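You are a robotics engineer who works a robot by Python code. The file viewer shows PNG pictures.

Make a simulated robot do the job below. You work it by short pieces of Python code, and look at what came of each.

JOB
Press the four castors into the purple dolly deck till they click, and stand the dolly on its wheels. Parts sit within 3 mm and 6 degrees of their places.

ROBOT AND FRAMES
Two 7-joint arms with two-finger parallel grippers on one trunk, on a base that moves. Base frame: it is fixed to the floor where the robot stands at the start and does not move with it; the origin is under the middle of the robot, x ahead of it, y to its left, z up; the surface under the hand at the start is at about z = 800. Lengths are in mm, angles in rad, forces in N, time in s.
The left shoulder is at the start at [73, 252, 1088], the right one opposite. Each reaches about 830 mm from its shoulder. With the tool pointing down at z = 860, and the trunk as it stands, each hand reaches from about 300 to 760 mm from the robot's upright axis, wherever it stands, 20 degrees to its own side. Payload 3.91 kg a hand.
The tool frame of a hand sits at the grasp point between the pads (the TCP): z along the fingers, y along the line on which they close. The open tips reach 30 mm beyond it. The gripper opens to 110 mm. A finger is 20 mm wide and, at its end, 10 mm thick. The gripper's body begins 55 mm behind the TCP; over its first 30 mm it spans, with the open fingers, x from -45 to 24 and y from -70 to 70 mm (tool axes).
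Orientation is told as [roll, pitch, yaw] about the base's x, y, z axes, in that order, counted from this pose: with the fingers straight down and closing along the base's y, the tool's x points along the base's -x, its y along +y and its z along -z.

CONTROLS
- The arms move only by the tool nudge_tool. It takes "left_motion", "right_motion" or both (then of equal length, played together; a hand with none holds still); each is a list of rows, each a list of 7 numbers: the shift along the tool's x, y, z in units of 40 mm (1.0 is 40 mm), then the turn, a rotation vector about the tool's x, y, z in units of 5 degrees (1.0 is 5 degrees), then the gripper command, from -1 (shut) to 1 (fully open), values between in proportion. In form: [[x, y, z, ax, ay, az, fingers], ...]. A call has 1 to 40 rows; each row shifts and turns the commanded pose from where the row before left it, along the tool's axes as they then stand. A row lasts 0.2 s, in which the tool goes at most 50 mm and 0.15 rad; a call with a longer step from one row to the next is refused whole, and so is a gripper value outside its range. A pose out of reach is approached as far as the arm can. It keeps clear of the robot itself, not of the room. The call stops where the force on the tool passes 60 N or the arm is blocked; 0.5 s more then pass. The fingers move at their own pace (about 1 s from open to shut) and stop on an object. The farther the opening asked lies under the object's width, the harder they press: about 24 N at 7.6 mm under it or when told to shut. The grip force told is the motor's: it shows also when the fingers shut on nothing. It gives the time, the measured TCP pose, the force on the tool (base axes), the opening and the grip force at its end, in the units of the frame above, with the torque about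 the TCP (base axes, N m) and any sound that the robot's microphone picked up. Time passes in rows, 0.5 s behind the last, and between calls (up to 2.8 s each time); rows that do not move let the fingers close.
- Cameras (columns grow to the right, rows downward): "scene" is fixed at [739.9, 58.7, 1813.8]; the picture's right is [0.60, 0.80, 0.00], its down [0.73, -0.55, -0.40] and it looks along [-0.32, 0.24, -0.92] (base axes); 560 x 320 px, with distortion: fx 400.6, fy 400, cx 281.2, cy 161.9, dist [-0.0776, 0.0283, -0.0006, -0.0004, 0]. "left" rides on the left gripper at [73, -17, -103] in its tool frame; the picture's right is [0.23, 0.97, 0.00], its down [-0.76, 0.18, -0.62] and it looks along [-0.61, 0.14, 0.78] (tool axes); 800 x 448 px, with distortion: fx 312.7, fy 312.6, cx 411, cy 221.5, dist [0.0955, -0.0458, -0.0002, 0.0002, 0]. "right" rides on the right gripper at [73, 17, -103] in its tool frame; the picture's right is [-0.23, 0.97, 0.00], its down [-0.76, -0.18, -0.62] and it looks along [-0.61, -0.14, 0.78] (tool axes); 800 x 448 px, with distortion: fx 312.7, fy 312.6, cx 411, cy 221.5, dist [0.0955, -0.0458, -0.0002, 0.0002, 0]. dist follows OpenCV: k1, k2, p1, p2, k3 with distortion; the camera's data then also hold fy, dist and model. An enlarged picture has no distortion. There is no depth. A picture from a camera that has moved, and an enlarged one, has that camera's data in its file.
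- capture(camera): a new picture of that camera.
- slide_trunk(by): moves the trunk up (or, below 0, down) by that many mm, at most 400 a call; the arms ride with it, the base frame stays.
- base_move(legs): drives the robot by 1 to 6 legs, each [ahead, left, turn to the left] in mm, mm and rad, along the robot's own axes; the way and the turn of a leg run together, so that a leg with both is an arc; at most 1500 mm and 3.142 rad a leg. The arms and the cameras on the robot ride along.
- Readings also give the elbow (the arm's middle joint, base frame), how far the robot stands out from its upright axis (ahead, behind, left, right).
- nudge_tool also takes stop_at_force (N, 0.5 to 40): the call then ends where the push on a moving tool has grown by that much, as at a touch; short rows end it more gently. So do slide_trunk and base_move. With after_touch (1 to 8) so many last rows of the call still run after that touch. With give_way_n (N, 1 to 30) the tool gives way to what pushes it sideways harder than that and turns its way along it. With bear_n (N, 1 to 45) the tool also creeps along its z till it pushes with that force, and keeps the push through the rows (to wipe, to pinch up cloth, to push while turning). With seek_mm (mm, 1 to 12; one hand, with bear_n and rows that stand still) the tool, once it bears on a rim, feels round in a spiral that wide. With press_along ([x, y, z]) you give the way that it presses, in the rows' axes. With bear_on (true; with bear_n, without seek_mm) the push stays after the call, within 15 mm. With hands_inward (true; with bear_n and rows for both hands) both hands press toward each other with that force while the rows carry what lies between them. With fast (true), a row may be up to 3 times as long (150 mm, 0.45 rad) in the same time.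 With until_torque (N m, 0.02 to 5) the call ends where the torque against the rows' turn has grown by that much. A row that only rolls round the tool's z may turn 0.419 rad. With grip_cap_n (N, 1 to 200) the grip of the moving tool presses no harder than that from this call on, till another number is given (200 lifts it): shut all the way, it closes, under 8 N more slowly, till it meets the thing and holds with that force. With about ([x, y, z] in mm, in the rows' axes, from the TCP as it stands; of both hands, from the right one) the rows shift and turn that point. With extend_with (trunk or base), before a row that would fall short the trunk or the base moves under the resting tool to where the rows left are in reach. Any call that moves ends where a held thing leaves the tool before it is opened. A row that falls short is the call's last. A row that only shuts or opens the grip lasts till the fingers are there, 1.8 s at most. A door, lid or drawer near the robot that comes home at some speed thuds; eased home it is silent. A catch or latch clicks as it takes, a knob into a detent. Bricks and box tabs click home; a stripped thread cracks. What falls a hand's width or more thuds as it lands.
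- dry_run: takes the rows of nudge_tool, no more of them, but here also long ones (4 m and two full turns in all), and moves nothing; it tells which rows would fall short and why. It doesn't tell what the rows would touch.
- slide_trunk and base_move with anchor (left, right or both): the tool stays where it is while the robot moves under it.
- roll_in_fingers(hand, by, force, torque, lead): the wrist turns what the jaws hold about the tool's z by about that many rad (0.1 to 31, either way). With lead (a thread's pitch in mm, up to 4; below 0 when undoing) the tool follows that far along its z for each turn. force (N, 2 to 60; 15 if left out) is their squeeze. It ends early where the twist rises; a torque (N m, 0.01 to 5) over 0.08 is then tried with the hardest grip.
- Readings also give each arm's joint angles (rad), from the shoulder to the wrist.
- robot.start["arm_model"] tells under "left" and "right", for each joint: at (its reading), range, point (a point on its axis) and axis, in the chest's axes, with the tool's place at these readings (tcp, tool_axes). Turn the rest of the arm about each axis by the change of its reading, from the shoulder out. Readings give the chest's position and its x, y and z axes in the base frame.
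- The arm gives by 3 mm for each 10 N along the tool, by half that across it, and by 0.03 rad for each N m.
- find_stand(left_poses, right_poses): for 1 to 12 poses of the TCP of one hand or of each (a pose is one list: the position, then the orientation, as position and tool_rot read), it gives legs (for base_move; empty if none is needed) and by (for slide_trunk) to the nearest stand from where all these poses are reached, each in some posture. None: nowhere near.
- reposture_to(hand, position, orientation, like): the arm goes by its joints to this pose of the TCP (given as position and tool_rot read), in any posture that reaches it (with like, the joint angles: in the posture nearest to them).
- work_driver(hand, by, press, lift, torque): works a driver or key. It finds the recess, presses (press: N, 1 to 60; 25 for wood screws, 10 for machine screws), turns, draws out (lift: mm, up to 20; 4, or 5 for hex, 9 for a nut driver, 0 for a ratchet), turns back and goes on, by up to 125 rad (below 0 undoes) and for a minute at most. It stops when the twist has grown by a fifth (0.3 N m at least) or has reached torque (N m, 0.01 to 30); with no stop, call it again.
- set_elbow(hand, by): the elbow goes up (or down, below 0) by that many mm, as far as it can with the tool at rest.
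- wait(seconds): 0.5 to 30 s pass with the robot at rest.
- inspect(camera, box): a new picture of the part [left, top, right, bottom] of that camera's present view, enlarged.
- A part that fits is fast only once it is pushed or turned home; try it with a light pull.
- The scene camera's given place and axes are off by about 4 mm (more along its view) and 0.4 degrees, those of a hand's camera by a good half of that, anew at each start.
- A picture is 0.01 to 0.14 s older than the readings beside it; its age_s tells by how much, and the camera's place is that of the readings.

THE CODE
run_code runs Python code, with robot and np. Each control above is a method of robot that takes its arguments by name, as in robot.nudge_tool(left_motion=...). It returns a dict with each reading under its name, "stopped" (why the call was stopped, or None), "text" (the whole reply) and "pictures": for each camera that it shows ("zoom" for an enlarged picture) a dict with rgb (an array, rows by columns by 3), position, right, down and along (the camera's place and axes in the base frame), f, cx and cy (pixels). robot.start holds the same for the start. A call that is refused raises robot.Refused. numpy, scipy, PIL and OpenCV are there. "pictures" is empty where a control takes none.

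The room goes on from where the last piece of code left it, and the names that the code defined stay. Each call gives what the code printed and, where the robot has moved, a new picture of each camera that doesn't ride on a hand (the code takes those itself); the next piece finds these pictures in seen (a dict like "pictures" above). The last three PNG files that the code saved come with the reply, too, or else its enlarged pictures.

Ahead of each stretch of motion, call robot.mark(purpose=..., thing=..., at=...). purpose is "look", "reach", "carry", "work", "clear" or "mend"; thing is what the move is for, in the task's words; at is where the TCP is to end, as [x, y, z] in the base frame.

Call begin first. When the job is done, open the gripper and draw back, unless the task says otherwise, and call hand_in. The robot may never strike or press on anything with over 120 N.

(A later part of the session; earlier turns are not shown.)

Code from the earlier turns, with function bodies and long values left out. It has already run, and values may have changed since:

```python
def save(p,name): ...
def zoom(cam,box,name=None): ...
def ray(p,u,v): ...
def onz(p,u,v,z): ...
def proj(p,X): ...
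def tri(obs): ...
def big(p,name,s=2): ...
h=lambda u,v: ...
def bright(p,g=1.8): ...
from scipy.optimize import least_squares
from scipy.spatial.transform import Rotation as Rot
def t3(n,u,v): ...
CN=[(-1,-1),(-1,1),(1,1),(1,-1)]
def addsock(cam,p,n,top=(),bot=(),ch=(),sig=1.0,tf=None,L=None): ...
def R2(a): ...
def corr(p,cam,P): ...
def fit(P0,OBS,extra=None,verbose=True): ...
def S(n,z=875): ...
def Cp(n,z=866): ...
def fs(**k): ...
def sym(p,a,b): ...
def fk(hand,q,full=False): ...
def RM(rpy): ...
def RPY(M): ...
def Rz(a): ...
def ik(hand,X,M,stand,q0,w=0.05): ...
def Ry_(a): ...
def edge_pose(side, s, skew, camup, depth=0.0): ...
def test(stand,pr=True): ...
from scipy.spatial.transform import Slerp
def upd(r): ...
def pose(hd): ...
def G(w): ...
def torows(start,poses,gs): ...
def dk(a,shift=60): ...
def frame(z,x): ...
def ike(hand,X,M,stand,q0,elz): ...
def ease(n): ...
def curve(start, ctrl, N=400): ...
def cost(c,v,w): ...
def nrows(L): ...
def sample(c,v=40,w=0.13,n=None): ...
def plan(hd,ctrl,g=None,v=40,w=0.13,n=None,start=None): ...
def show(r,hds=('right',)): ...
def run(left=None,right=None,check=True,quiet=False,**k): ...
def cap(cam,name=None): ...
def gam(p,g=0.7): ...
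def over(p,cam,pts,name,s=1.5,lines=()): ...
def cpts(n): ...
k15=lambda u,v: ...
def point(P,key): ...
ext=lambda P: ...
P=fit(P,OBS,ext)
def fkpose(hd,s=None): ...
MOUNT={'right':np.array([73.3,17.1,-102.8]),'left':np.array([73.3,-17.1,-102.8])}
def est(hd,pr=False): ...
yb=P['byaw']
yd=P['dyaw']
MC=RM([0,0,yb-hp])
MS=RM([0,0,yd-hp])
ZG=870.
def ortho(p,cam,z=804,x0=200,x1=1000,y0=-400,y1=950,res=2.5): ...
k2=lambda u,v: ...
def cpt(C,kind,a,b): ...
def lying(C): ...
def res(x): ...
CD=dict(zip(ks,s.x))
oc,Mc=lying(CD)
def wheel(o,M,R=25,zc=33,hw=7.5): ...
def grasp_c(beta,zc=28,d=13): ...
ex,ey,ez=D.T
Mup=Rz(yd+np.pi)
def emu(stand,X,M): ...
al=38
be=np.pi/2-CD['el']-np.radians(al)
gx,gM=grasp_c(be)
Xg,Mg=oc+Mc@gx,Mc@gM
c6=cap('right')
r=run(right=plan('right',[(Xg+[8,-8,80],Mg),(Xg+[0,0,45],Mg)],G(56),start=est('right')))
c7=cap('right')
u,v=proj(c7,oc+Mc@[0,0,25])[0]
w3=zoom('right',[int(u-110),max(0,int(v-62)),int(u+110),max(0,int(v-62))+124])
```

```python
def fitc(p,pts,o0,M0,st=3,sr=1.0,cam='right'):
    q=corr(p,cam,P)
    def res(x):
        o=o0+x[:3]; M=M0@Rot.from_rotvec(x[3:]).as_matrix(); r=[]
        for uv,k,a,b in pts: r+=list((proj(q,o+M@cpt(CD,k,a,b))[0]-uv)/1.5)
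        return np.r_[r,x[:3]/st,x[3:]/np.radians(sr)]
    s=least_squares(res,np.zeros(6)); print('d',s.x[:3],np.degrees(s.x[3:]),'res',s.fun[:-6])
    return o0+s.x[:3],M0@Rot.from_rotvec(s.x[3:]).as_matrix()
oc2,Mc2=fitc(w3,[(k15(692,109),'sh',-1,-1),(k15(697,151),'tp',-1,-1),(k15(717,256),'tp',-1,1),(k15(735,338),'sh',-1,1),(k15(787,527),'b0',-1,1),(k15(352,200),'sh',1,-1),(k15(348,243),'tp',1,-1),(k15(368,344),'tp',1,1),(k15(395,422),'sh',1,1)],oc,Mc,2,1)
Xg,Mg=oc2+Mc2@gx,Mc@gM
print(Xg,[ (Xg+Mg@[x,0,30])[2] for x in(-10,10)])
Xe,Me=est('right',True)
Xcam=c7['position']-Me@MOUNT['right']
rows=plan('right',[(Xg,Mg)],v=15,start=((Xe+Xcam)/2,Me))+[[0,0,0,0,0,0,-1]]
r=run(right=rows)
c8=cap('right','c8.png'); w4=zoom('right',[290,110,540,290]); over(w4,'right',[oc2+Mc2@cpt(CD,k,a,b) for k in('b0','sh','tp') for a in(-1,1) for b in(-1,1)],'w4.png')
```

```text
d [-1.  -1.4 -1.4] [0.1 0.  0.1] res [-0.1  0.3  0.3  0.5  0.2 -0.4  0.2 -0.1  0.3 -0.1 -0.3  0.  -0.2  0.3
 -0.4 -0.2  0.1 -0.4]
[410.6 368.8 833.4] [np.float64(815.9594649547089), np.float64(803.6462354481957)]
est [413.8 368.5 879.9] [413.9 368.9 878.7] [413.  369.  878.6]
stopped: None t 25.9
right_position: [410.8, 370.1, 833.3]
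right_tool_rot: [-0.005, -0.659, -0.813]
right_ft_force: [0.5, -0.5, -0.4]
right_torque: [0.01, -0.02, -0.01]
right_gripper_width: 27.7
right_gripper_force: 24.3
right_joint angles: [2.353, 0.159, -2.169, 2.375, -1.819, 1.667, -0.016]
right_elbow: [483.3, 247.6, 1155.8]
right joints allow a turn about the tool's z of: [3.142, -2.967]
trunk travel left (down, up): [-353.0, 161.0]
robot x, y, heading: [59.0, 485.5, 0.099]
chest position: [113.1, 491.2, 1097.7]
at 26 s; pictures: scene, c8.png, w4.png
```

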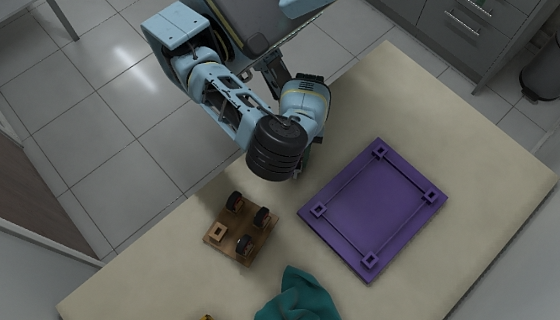

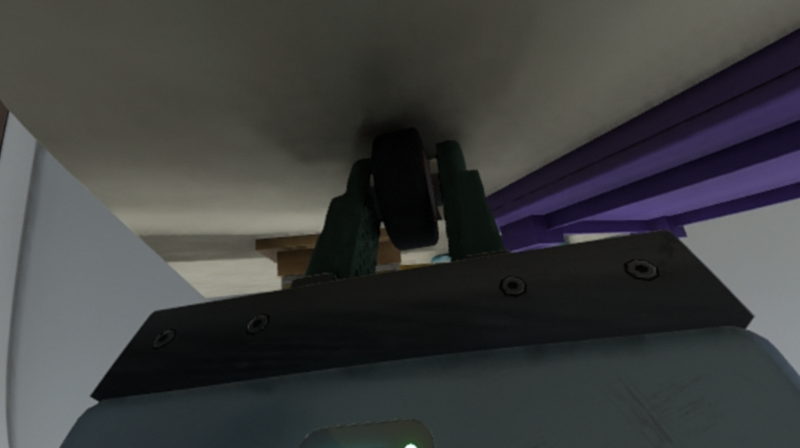

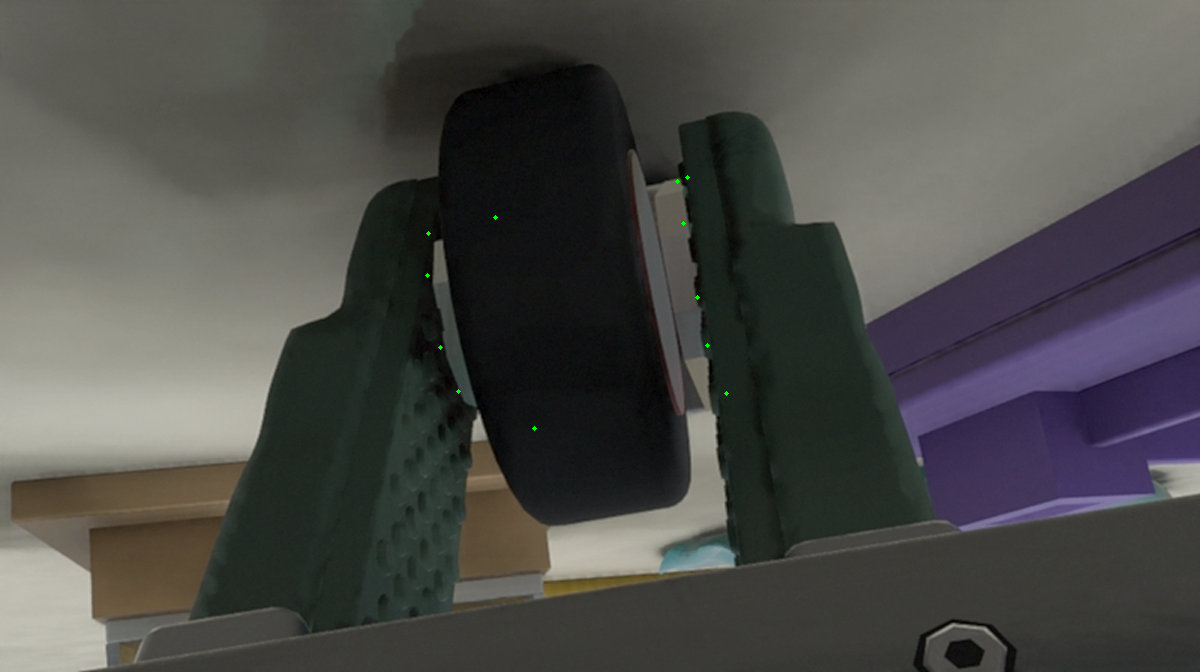

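```python
Xs,Ms=np.array(S('fl',P['zt']))+Mup@gx,Mup@gM
robot.mark(purpose='carry',thing='first castor',at=[float(v) for v in Xs+[0,0,22]])
X,M=pose('right'); Mm=Slerp([0,1],Rot.from_matrix([M,Ms]))([0.1])[0].as_matrix()
r=run(right=plan('right',[(X+[8,0,105],Mm),(Xs+[0,0,38]-ey*50,Ms)],v=32,w=0.11,start=est('right')))
c9=cap('right'); 
def spts(n): return [point(P,(k,n,c)) for k in('top','ch') for c in CN]
over(c9,'right',spts('fl')+spts('nl'),'c9.png')
w5=zoom('right',[300,30,520,260]); X,M=pose('right'); X=c9['position']-M@MOUNT['right']; Mh=M@gM.T; oh=X-Mh@gx
over(w5,'right',spts('fl')+[oh+Mh@cpt(CD,k,a,b) for k in('b0','sh','tp') for a in(-1,1) for b in(-1,1)],'w5.png',2)
```

```text
stopped: None t 29.8
right_position: [712.1, 512.1, 924.3]
right_tool_rot: [0.003, 0.634, -1.453]
right_ft_force: [0.1, -1.1, -1.1]
right_torque: [0.0, -0.03, 0.02]
right_gripper_width: 27.3
right_gripper_force: 23.7
right_joint angles: [2.061, 0.305, -1.529, 0.997, -1.101, 1.194, -1.0]
right_elbow: [489.0, 200.3, 1079.2]
right joints allow a turn about the tool's z of: [4.363, -1.92]
trunk travel left (down, up): [-353.0, 161.0]
robot x, y, heading: [59.0, 485.5, 0.099]
chest position: [113.2, 491.3, 1100.4]
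at 30 s; pictures: scene, c9.png, w5.png
```

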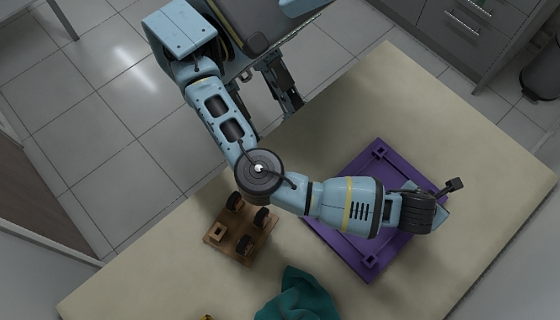

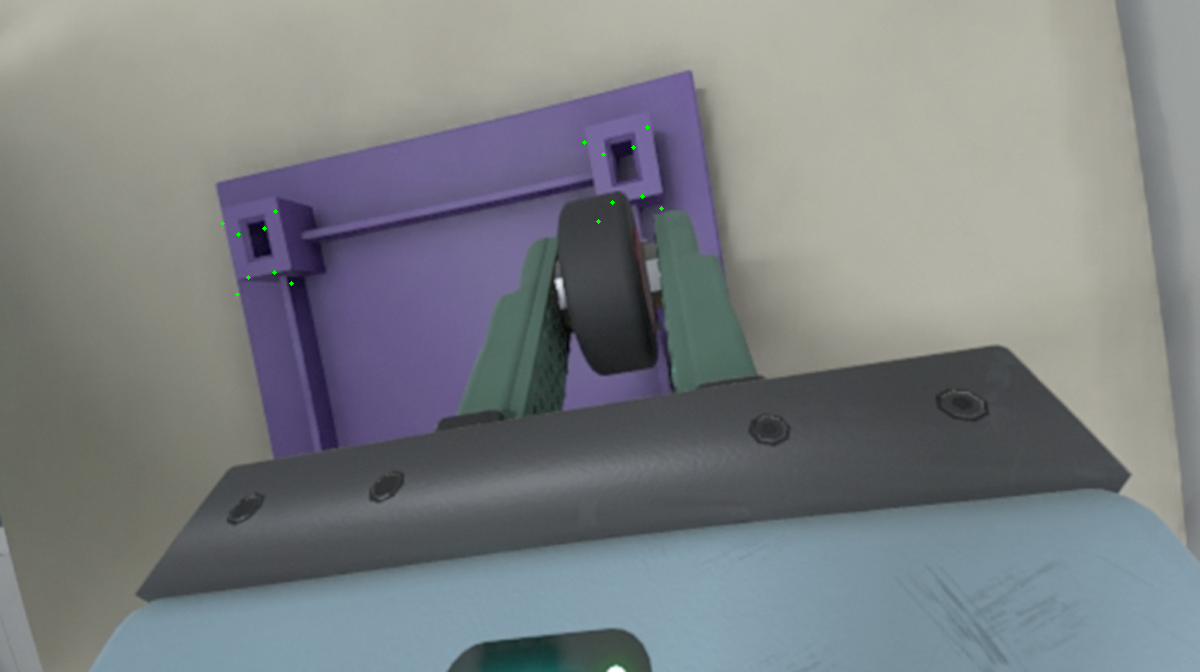

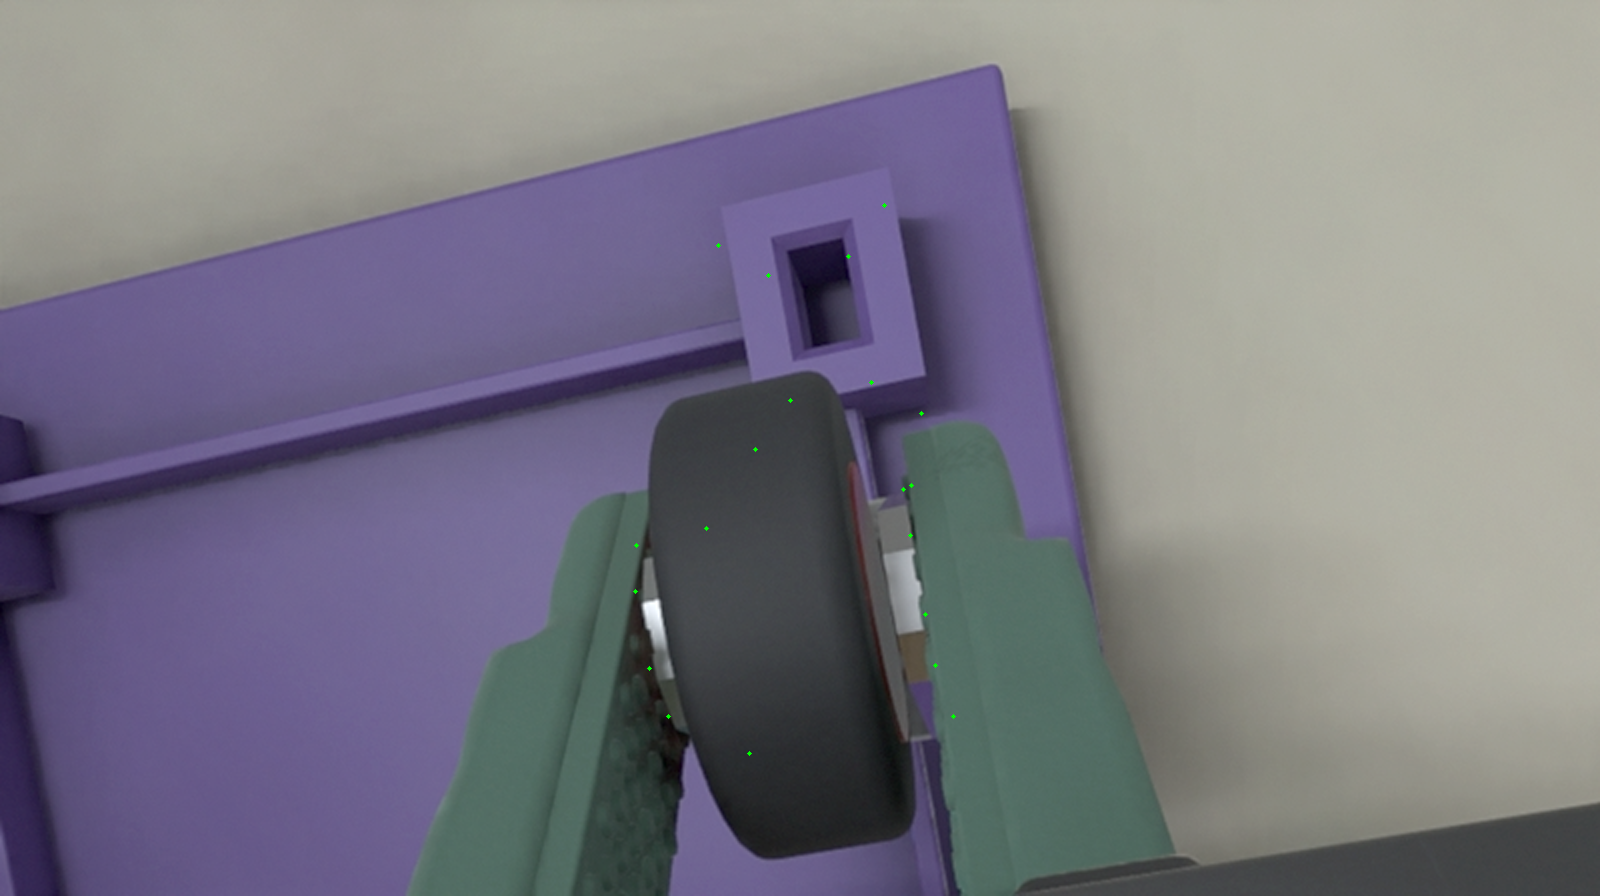

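```python
w6=zoom('right',[110,115,244,200]); over(w6,'right',[],'w6.png')
w7=zoom('right',[340,150,474,225]); over(w7,'right',[],'w7.png')
```

```text
at 30 s; pictures: w6.png, w7.png
```

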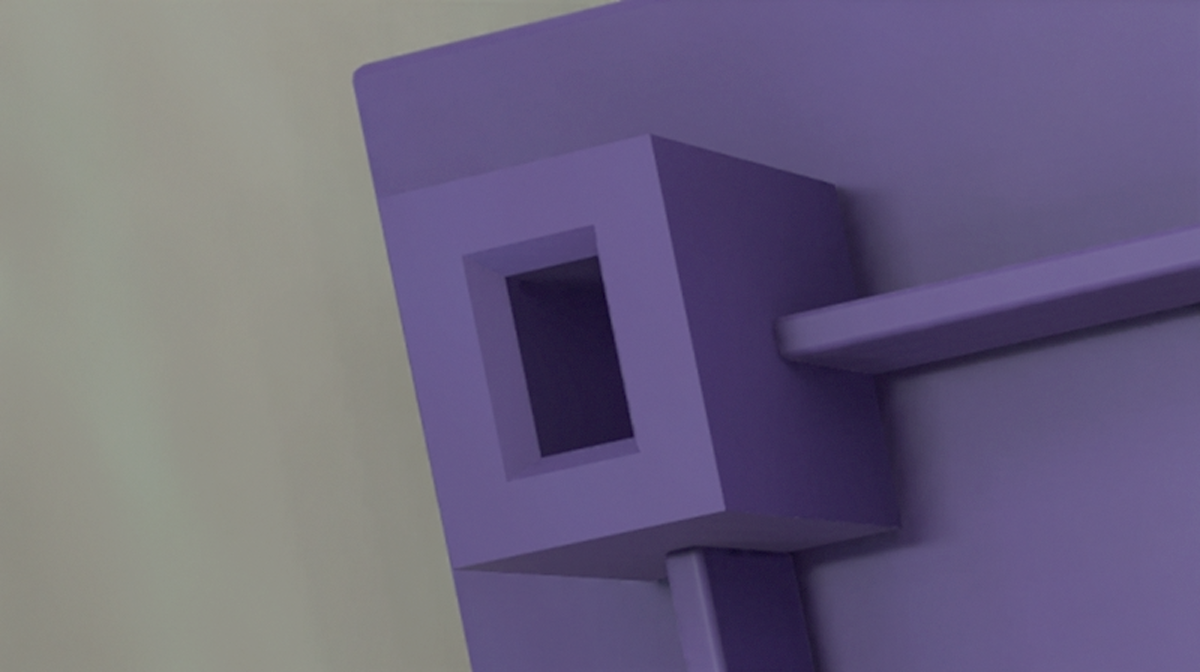

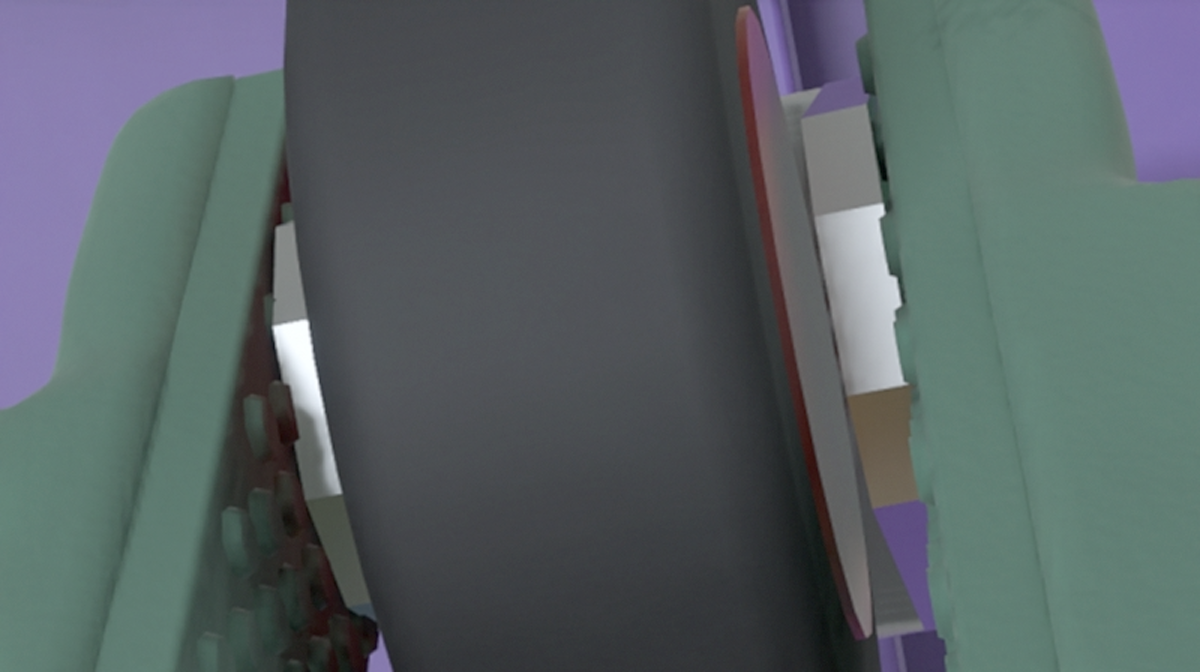

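```python
ai=0.757
oh2,Mh2=fitc(w7,[(k15(802,119),'sh',-ai,-1),(k15(815,217),'tp',-ai,-1),(k15(848,395),'tp',-ai,1),(k15(873,508),'sh',-ai,1),(k15(867,103),'sh',-1,-1),(k15(822,87),'b1',-ai,-1),(k15(921,622),'b1',-ai,1),(k15(276,227),'sh',1,-1),(k15(273,325),'tp',1,-1),(k15(307,501),'tp',1,1),(k15(346,607),'sh',1,1)],oh,Mh,2,1.0)
print(oh2,np.degrees(Rot.from_matrix(Mup.T@Mh2).as_rotvec()))
def fitd(L,sr=0.4,st=6,cam='right'):
    c0=np.mean([point(P,o[5]) for o in L],0); qs={id(o[1]):corr(o[1],cam,P) for o in L}
    def T(x,X): return c0+x[:3]+Rot.from_rotvec(x[3:]).as_matrix()@(X-c0)
    def res(x):
        r=[]
        for _,p,u,v,s,key in L: r+=list((proj(qs[id(p)],T(x,point(P,key)))[0]-[u,v])/s)
        return np.r_[r,x[:3]/st,x[3:]/np.radians(sr)]
    s=least_squares(res,np.zeros(6)); print('deck d',s.x[:3],np.degrees(s.x[3:]).round(2).tolist(),'res',s.fun[:-6])
    return (lambda X:T(s.x,np.array(X,float))),Rot.from_rotvec(s.x[3:]).as_matrix()
L9=[]
addsock('right',w5,'fl',[None,(721,208),(889,168),(925,375)],[],[(793,360),(771,237),(852,218),(874,342)],0.7,k2,L9)
addsock('right',w6,'nl',[(453,569),(379,198),(651,134),(723,511)],[None,None,(835,184),(899,526)],[(507,481),(462,255),(595,224),(639,452)],1.5,k15,L9)
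T,dR=fitd(L9)
print(T(S('fl',P['zt'])),S('fl',P['zt']))
s2=cap('scene'); zq=zoom('scene',[381-46,151-26,381+47,151+27]); over(zq,'scene',spts('nl'),'zq.png',2)
```

```text
d [ 0.4 -1.8 -1. ] [ 0.5 -0.3  0.1] res [-1.2 -0.8 -0.6  0.5 -0.7  0.  -0.6  0.2  3.  -0.6 -0.1  0.4 -0.2 -0.3
 -0.1 -0.3  0.2  1.3 -0.4 -0.4  0.8  0.1]
[709.9 519.8 881.4] [ 0.5 -0.2  0.3]
deck d [ 1.   6.3 -0.2] [-0.31, 0.09, -0.07] res [ 0.6 -0.8 -0.7 -0.8 -0.1 -0.3  0.6  0.9  0.3 -0.1 -0.2  0.   0.1  1.2
  0.3 -0.6  0.5  0.4 -0.5  0.1  0.3 -0.7 -1.3  0.3 -0.1  0.5  0.5 -0.3
  0.6  0.1 -0.6  0.3 -0.2 -0.2]
[708.1 577.  844.4] [np.float64(707.1292976059212), np.float64(570.7974599190828), np.float64(844.7422162621274)]
at 30 s; pictures: zq.png
```

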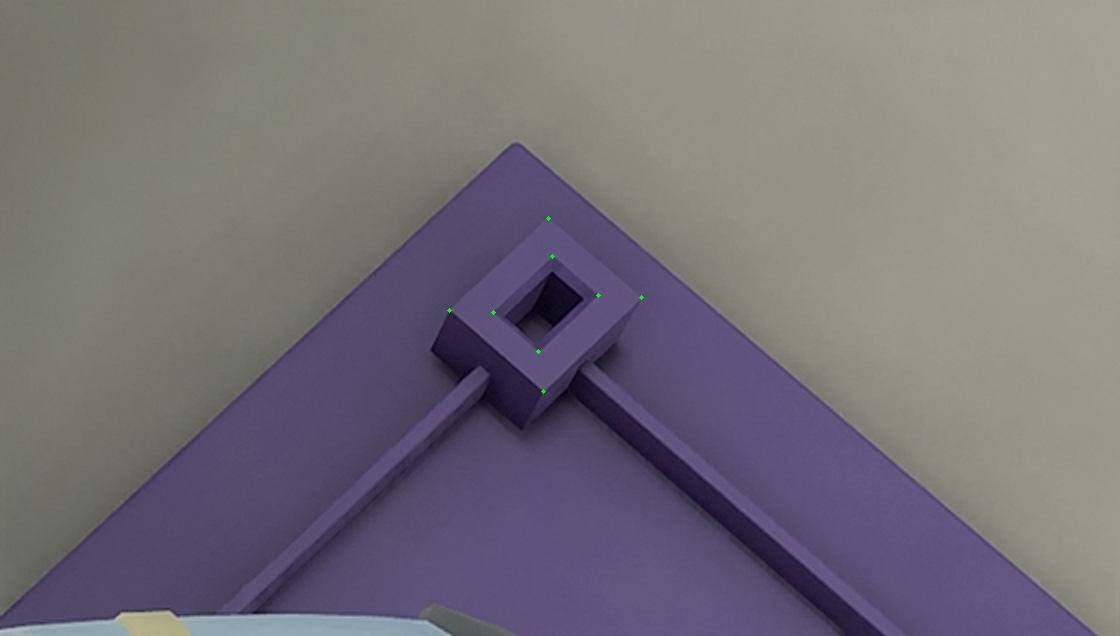

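```python
def seat_pose(pic,oh,Mh,Xsock,Msock):
    # TCP pose, in terms of the present reading, that puts the held castor home
    X,M=pose('right'); Xc=pic['position']-M@MOUNT['right']; dM=Msock@Mh.T
    return Xsock+dM@(Xc-oh)+(X-Xc),dM@M
Xt,Mt=seat_pose(c9,oh2,Mh2,T(S('fl',P['zt'])),dR@Mup); print(Xt)
r=run(right=plan('right',[(Xt+[0,0,36],Mt),(Xt+[0,0,24],Mt)],v=22))
print('left to go',Xt-pose('right')[0])
def line(d,n,g=-1,hd='right'):
    M=pose(hd)[1]; return [[float(v) for v in np.r_[M.T@np.array(d,float)/n/40,0,0,0,g]] for i in range(n)]
robot.mark(purpose='work',thing='first castor',at=[float(v) for v in Xt])
r=run(right=line([0,0,-24],8),stop_at_force=7)
print('left to go',Xt-pose('right')[0])
c10=cap('right','c10.png')
```

```text
[710.2 569.2 887.2]
stopped: None t 31.0
right_position: [709.7, 568.2, 913.0]
right_tool_rot: [0.004, 0.633, -1.461]
right_ft_force: [0.2, -0.1, -1.9]
right_torque: [0.04, 0.03, 0.0]
right_gripper_width: 27.3
right_gripper_force: 23.7
right_joint angles: [2.046, 0.152, -1.532, 0.864, -1.121, 1.164, -0.981]
right_elbow: [488.0, 254.9, 1072.6]
right joints allow a turn about the tool's z of: [4.189, -1.92]
trunk travel left (down, up): [-353.0, 161.0]
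robot x, y, heading: [59.0, 485.5, 0.099]
chest position: [113.3, 491.2, 1100.4]
left to go [  0.5   1.  -25.8]
stopped: None t 32.9
right_position: [710.1, 570.2, 886.8]
right_tool_rot: [0.0, 0.634, -1.461]
right_ft_force: [-1.5, 0.0, 0.1]
right_torque: [0.04, 0.08, 0.03]
right_gripper_width: 27.3
right_gripper_force: 23.7
right_joint angles: [2.005, 0.138, -1.536, 0.836, -1.129, 1.141, -1.012]
right_elbow: [485.5, 258.9, 1059.2]
right joints allow a turn about the tool's z of: [4.363, -1.92]
trunk travel left (down, up): [-353.0, 161.0]
robot x, y, heading: [59.0, 485.5, 0.099]
chest position: [113.1, 491.2, 1100.4]
left to go [ 0.1 -1.   0.4]
at 33 s; pictures: scene, c10.png
```

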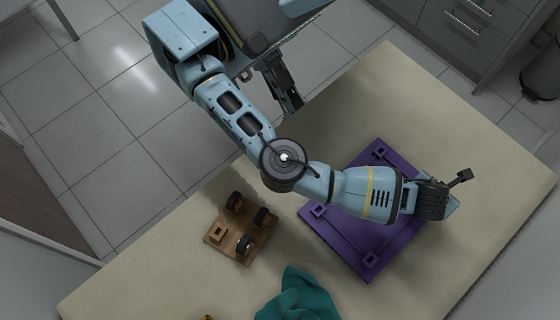

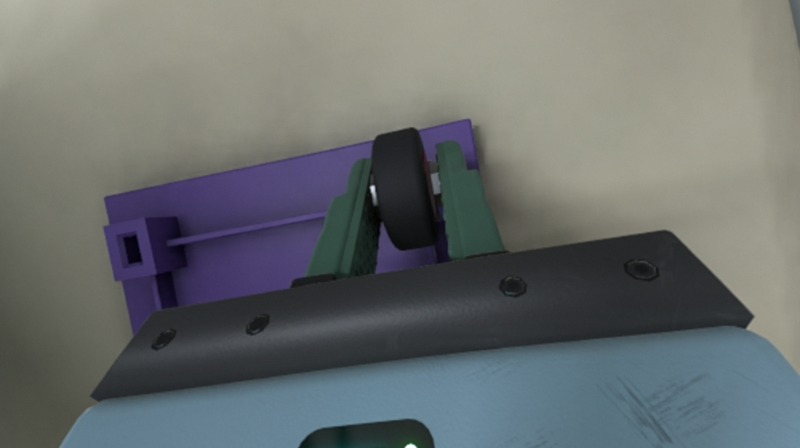

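```python
r=run(right=line([0,0,-12],8),stop_at_force=30)
print('left to go',Xt-pose('right')[0])
c11=cap('right','c11.png')
```

```text
stopped: None t 34.7
right_position: [711.1, 567.5, 886.6]
right_tool_rot: [0.006, 0.641, -1.458]
right_ft_force: [-1.8, 0.2, 17.3]
right_torque: [0.01, 0.14, 0.08]
right_gripper_width: 27.7
right_gripper_force: 23.6
right_joint angles: [1.998, 0.138, -1.532, 0.831, -1.129, 1.138, -1.021]
right_elbow: [486.9, 256.8, 1056.4]
right joints allow a turn about the tool's z of: [4.363, -1.92]
trunk travel left (down, up): [-353.0, 161.0]
robot x, y, heading: [59.0, 485.5, 0.099]
chest position: [110.5, 491.5, 1100.2]
heard: snap
left to go [-0.9  1.7  0.6]
at 35 s; pictures: scene, c11.png
```

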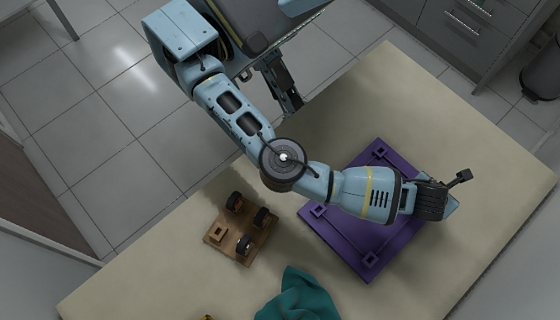

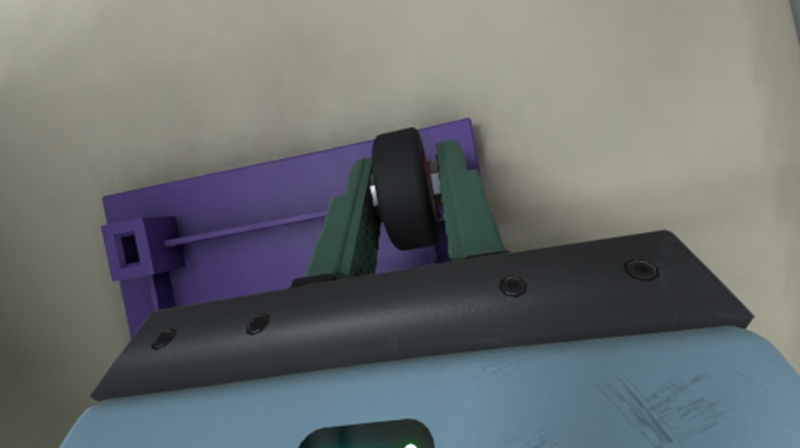

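```python
Z=[[0,0,0,0,0,0,-1]]
r=run(right=line([0,0,17],4)+Z*2)
print('left to go',Xt-pose('right')[0])
c12=cap('right','c12.png')
```

```text
stopped: None t 36.0
right_position: [711.4, 568.5, 890.3]
right_tool_rot: [0.008, 0.636, -1.457]
right_ft_force: [-0.6, -0.2, -6.3]
right_mean force: [-0.62, -0.77, -6.5]
right_torque: [0.16, -0.07, 0.01]
right_gripper_width: 27.7
right_gripper_force: 24.2
right_joint angles: [2.007, 0.141, -1.531, 0.841, -1.134, 1.14, -1.009]
right_elbow: [487.4, 259.0, 1060.1]
right joints allow a turn about the tool's z of: [4.363, -1.92]
trunk travel left (down, up): [-353.0, 161.0]
robot x, y, heading: [59.0, 485.5, 0.099]
chest position: [112.0, 491.8, 1099.0]
left to go [-1.2  0.7 -3.1]
at 36 s; pictures: scene, c12.png
```

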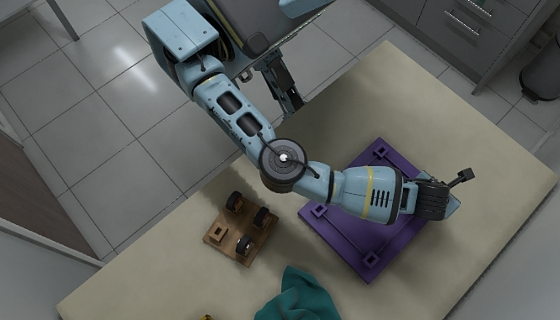

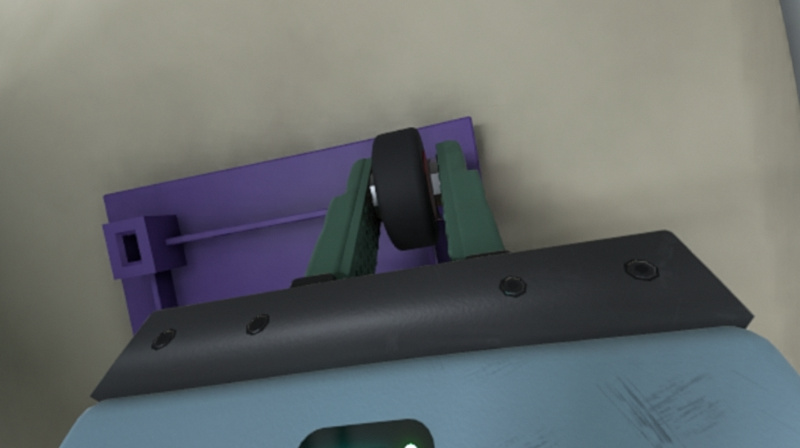

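```python
def release_and_go(thing,nxt,thing2,lift=48):
    X,M=pose('right'); X0=X+[0,0,-4]
    robot.mark(purpose='clear',thing=thing,at=[float(v) for v in X0+[0,0,lift+40]])
    run(right=line([0,0,-4],1)+[[0,0,0,0,0,0,G(58)]],quiet=True)
    robot.mark(purpose='reach',thing=thing2,at=[float(v) for v in Cp(nxt,ZG)])
    X,M=pose('right'); H=np.array(Cp(nxt,940))+OFF
    return run(right=plan('right',[(X-M[:,2]*30+[0,0,85],M),(H+[0,0,25]+0.15*(X-H)*[1,1,0],MC),(H,MC)],G(58),v=45))
OFF=np.array([0.,0,0])
r=release_and_go('first castor','B','second castor')
c13=cap('right'); over(c13,'right',cpts('B')+cpts('A')+cpts('D'),'c13.png')
v1=zoom('right',[320,55,500,180]); over(v1,'right',cpts('B'),'v1.png')
zq=zoom('scene',[429-46,190-26,429+47,190+27]); over(zq,'scene',spts('fl'),'zq.png',2)
```

```text
stopped: None t 40.6
right_position: [497.3, 185.3, 939.2]
right_tool_rot: [-0.002, -0.001, -1.172]
right_ft_force: [-0.1, -0.7, 0.5]
right_torque: [0.0, 0.01, -0.01]
right_gripper_width: 57.6
right_gripper_force: 0.1
right_joint angles: [2.403, 1.278, -1.777, 2.182, -1.452, 1.59, -0.976]
right_elbow: [304.3, -52.8, 1123.3]
right joints allow a turn about the tool's z of: [3.84, -1.92]
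trunk travel left (down, up): [-353.0, 161.0]
robot x, y, heading: [59.0, 485.5, 0.099]
chest position: [112.8, 490.2, 1099.3]
at 41 s; pictures: scene, c13.png, v1.png, zq.png
```

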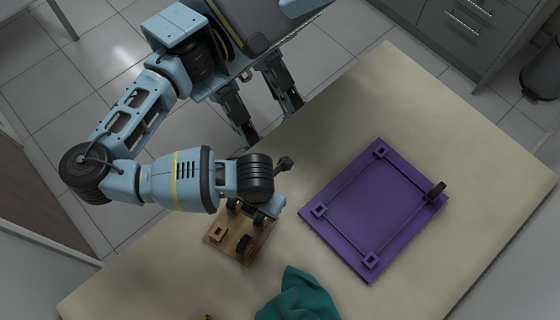

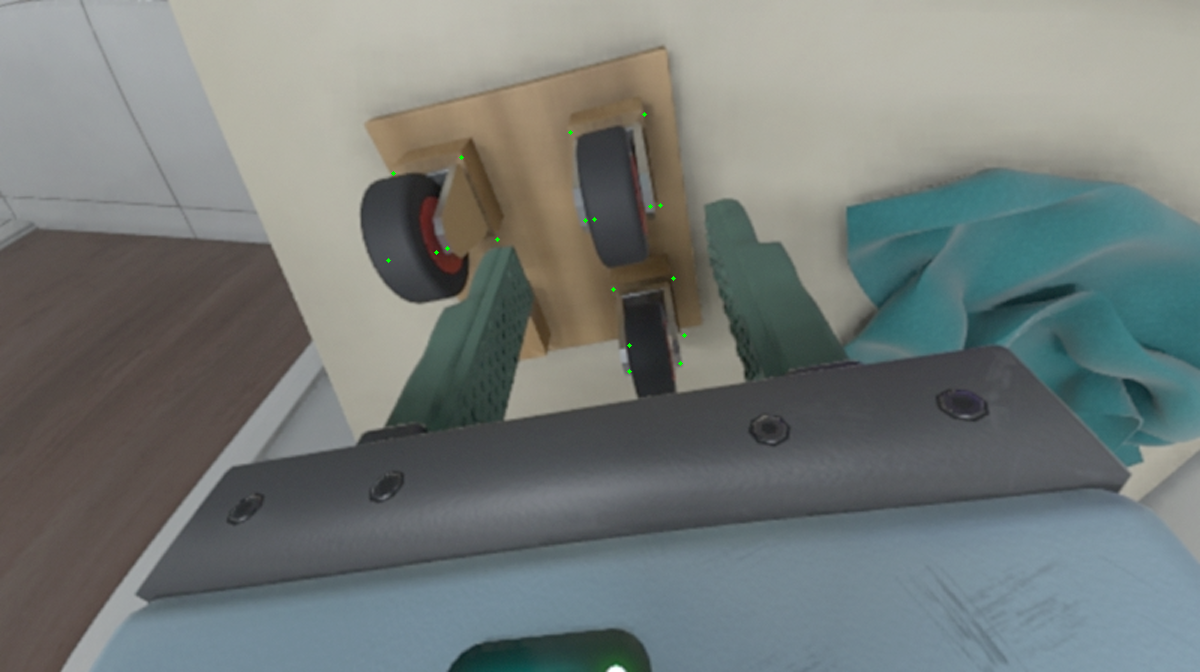

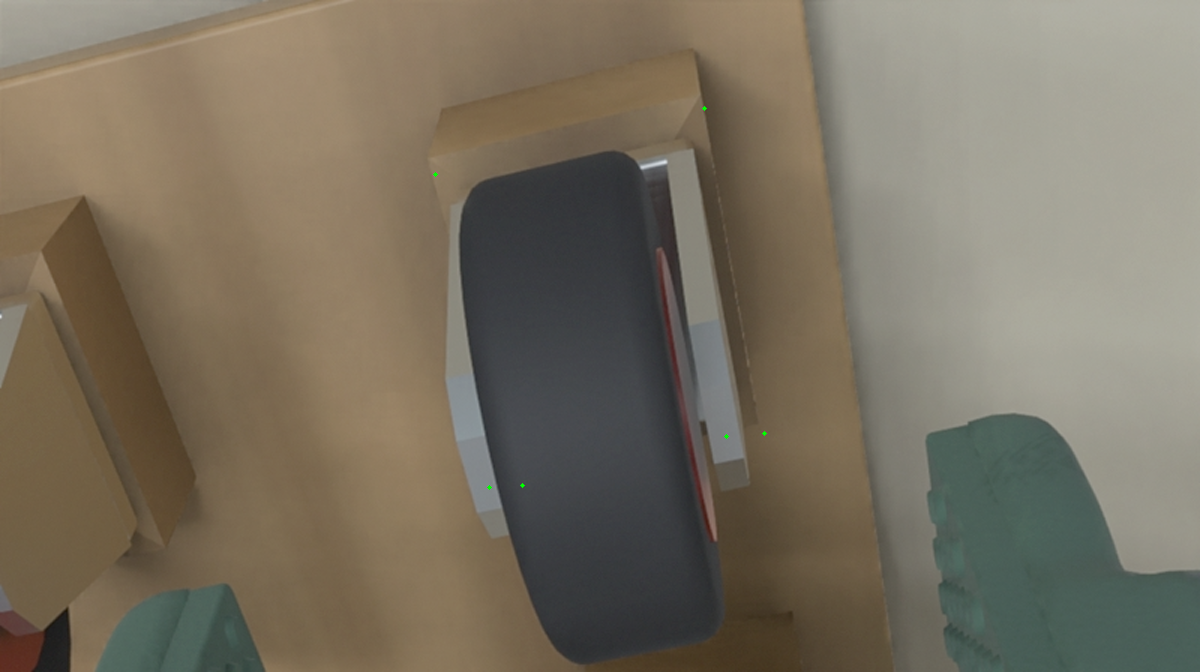

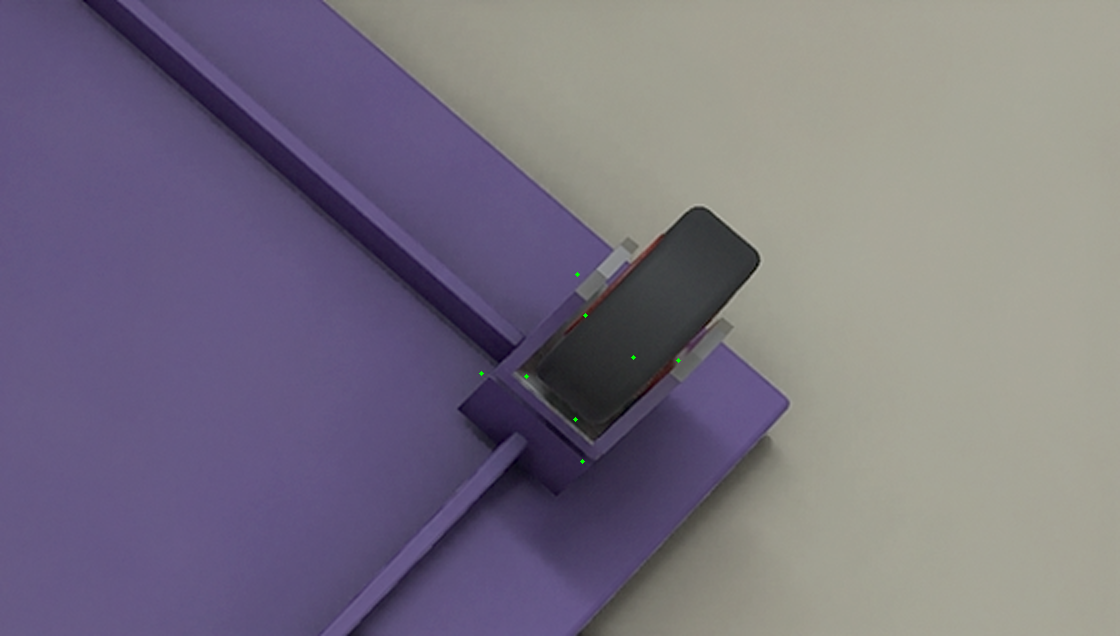

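```python
ob,Mb=fitc(v1,[(k15(693,149),'b1',1,1),(k15(720,319),'sh',1,1),(k15(744,458),'tp',1,-1),(k15(750,484),'sh',1,-1),(k15(446,379),'sh',-1,1),(k15(456,441),'tp',-1,1),(k15(477,514),'tp',-1,-1),(k15(491,538),'sh',-1,-1),(k15(451,206),'b1',-1,1)],np.array(Cp('B',CD['dz'])),Rz(yb),3,0.5)
HG=36.
def pick(pic,ob):
    X,M=pose('right'); Xc=pic['position']-M@MOUNT['right']
    rows=plan('right',[(ob+[0,0,HG],MC)],v=25,start=(Xc,M))+[[0,0,0,0,0,0,-1]]
    r=run(right=rows,quiet=True); print(r['stopped'],r['right_position'],r['right_gripper_width'],r['right_ft_force'])
    assert r['stopped'] is None and 25<r['right_gripper_width']<30
def carry(n,thing,zc=925,off=(0,0,0)):
    Xs=np.array(S(n,P['zt']+HG))+off
    robot.mark(purpose='carry',thing=thing,at=[float(v) for v in Xs+[0,0,24]])
    X,M=pose('right')
    return run(right=plan('right',[(X+[0,0,12],M),(np.r_[X[:2],zc+5],M),(X*[.7,.7,0]+Xs*[.3,.3,0]+[0,0,zc],M),(Xs+[0,0,40],MS)],-1,v=32))
pick(c13,ob)
r=carry('nl','second castor',off=(0,3,0))
c14=cap('right'); over(c14,'right',spts('nl')+spts('nr')+spts('fr'),'c14.png')
def held(pic):
    M=pose('right')[1]; Xc=pic['position']-M@MOUNT['right']; return Xc+M[:,2]*HG,M@MS.T@Rz(yd)
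def hpts(o,M): return [o+M@cpt(CD,k,a,b) for k in('b0','b1','sh','tp') for a in(-1,1) for b in(-1,1)]
BOX=[290,75,530,225]
v2=zoom('right',BOX); over(v2,'right',spts('nl')+hpts(*held(c14)),'v2.png',2)
```

```text
d [-0.9  1.2 -1.2] [ 0.3 -0.  -0.3] res [ 0.3  0.3 -0.1 -0.1  0.3 -0.6  0.3  0.  -0.5  0.2 -0.1  0.7 -0.2 -0.6
  0.1 -0.1 -0.   0.3]
None [496.8, 188.8, 869.3] 27.4 [0.3, -0.6, 0.8]
stopped: None t 46.6
right_position: [533.4, 557.6, 923.2]
right_tool_rot: [-0.004, -0.001, -1.461]
right_ft_force: [0.5, 0.1, -0.2]
right_torque: [-0.03, 0.03, 0.02]
right_gripper_width: 27.5
right_gripper_force: 23.6
right_joint angles: [2.283, 0.152, -1.723, 1.581, -1.389, 1.447, -0.178]
right_elbow: [485.5, 252.1, 1148.1]
right joints allow a turn about the tool's z of: [3.665, -2.793]
trunk travel left (down, up): [-353.0, 161.0]
robot x, y, heading: [59.0, 485.5, 0.099]
chest position: [112.9, 491.2, 1099.9]
at 47 s; pictures: scene, c14.png, v2.png
```

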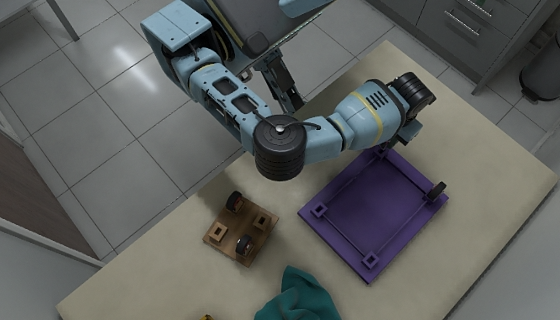

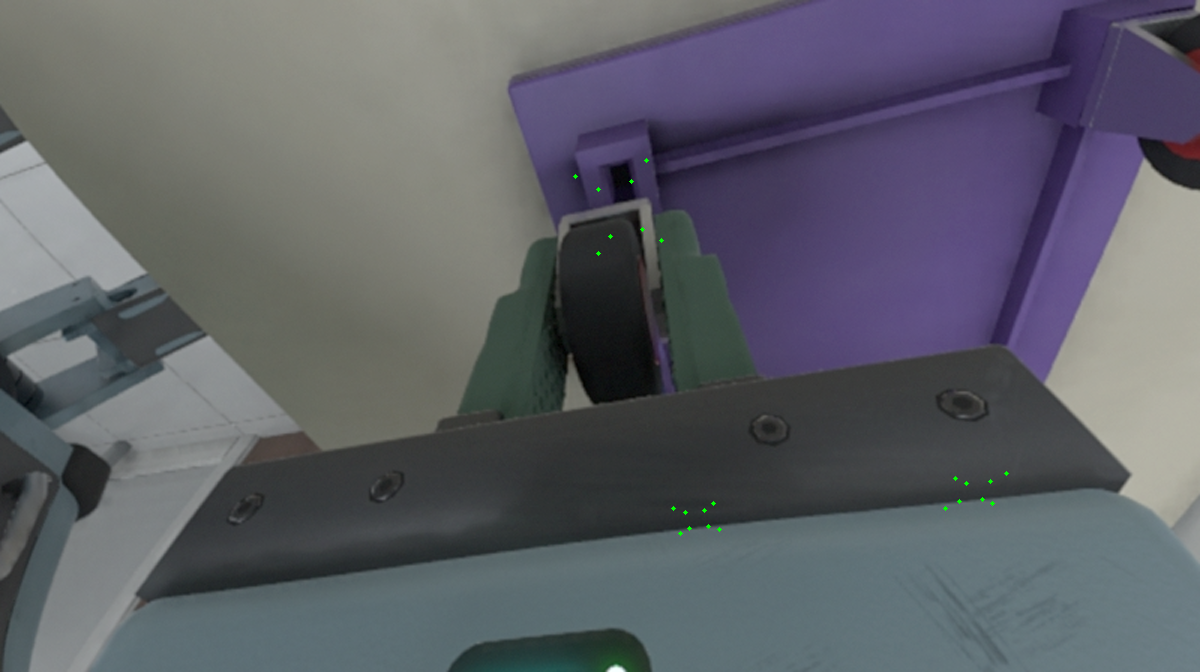

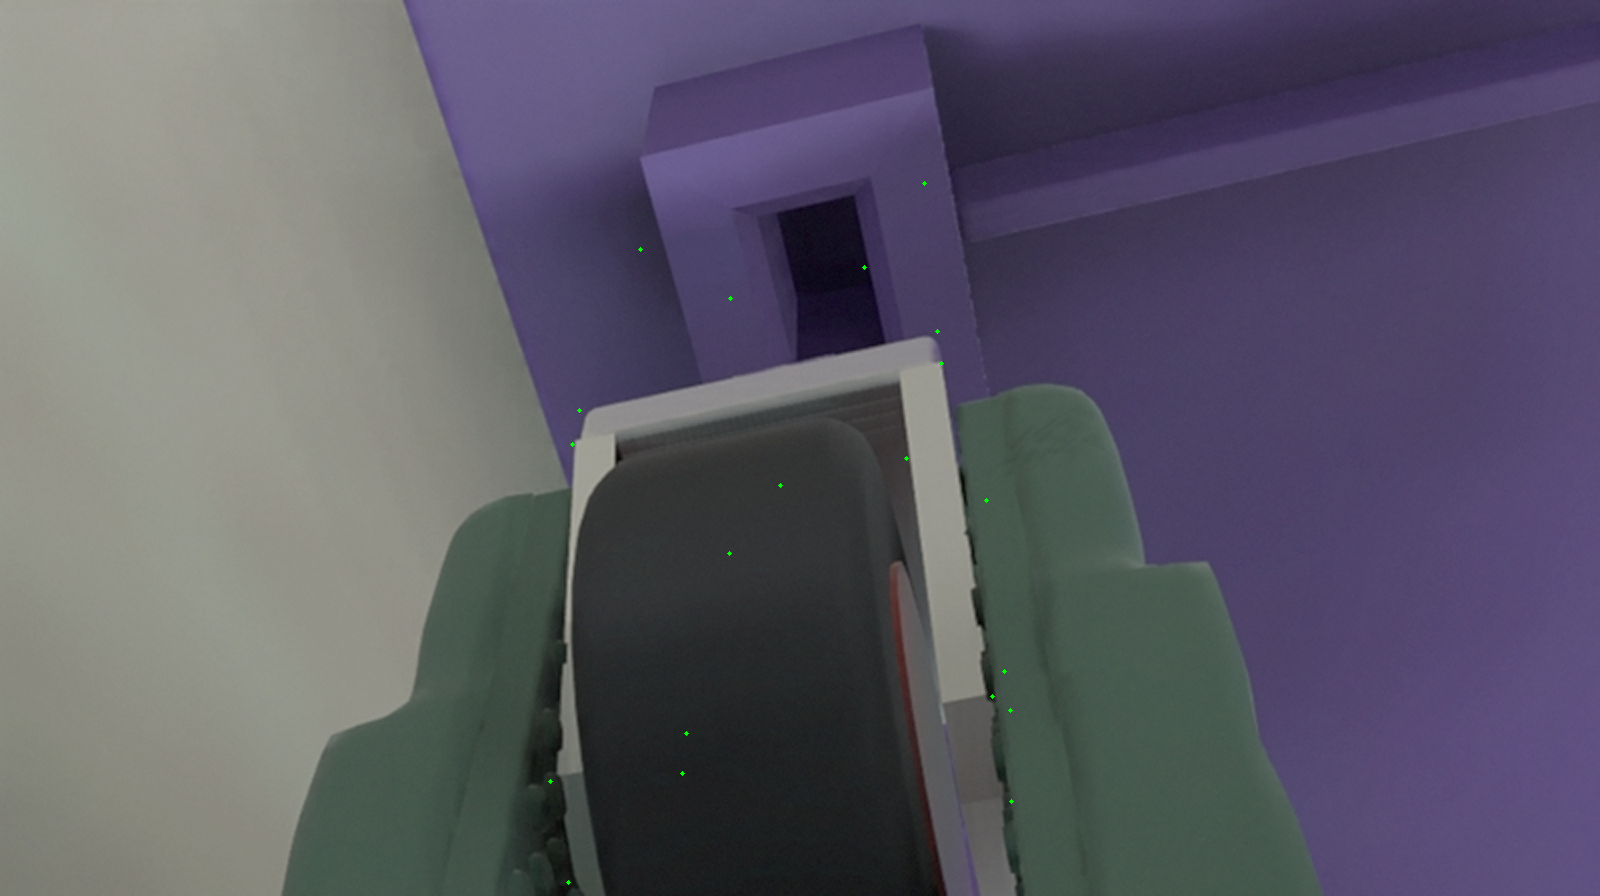

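```python
v3=zoom('right',[640,0,800,100]); over(v3,'right',[],'v3.png')
zq=zoom('scene',[385-46,148-26,385+47,148+27]); over(zq,'scene',spts('nl'),'zq.png',2)
```

```text
at 47 s; pictures: v3.png, zq.png
```

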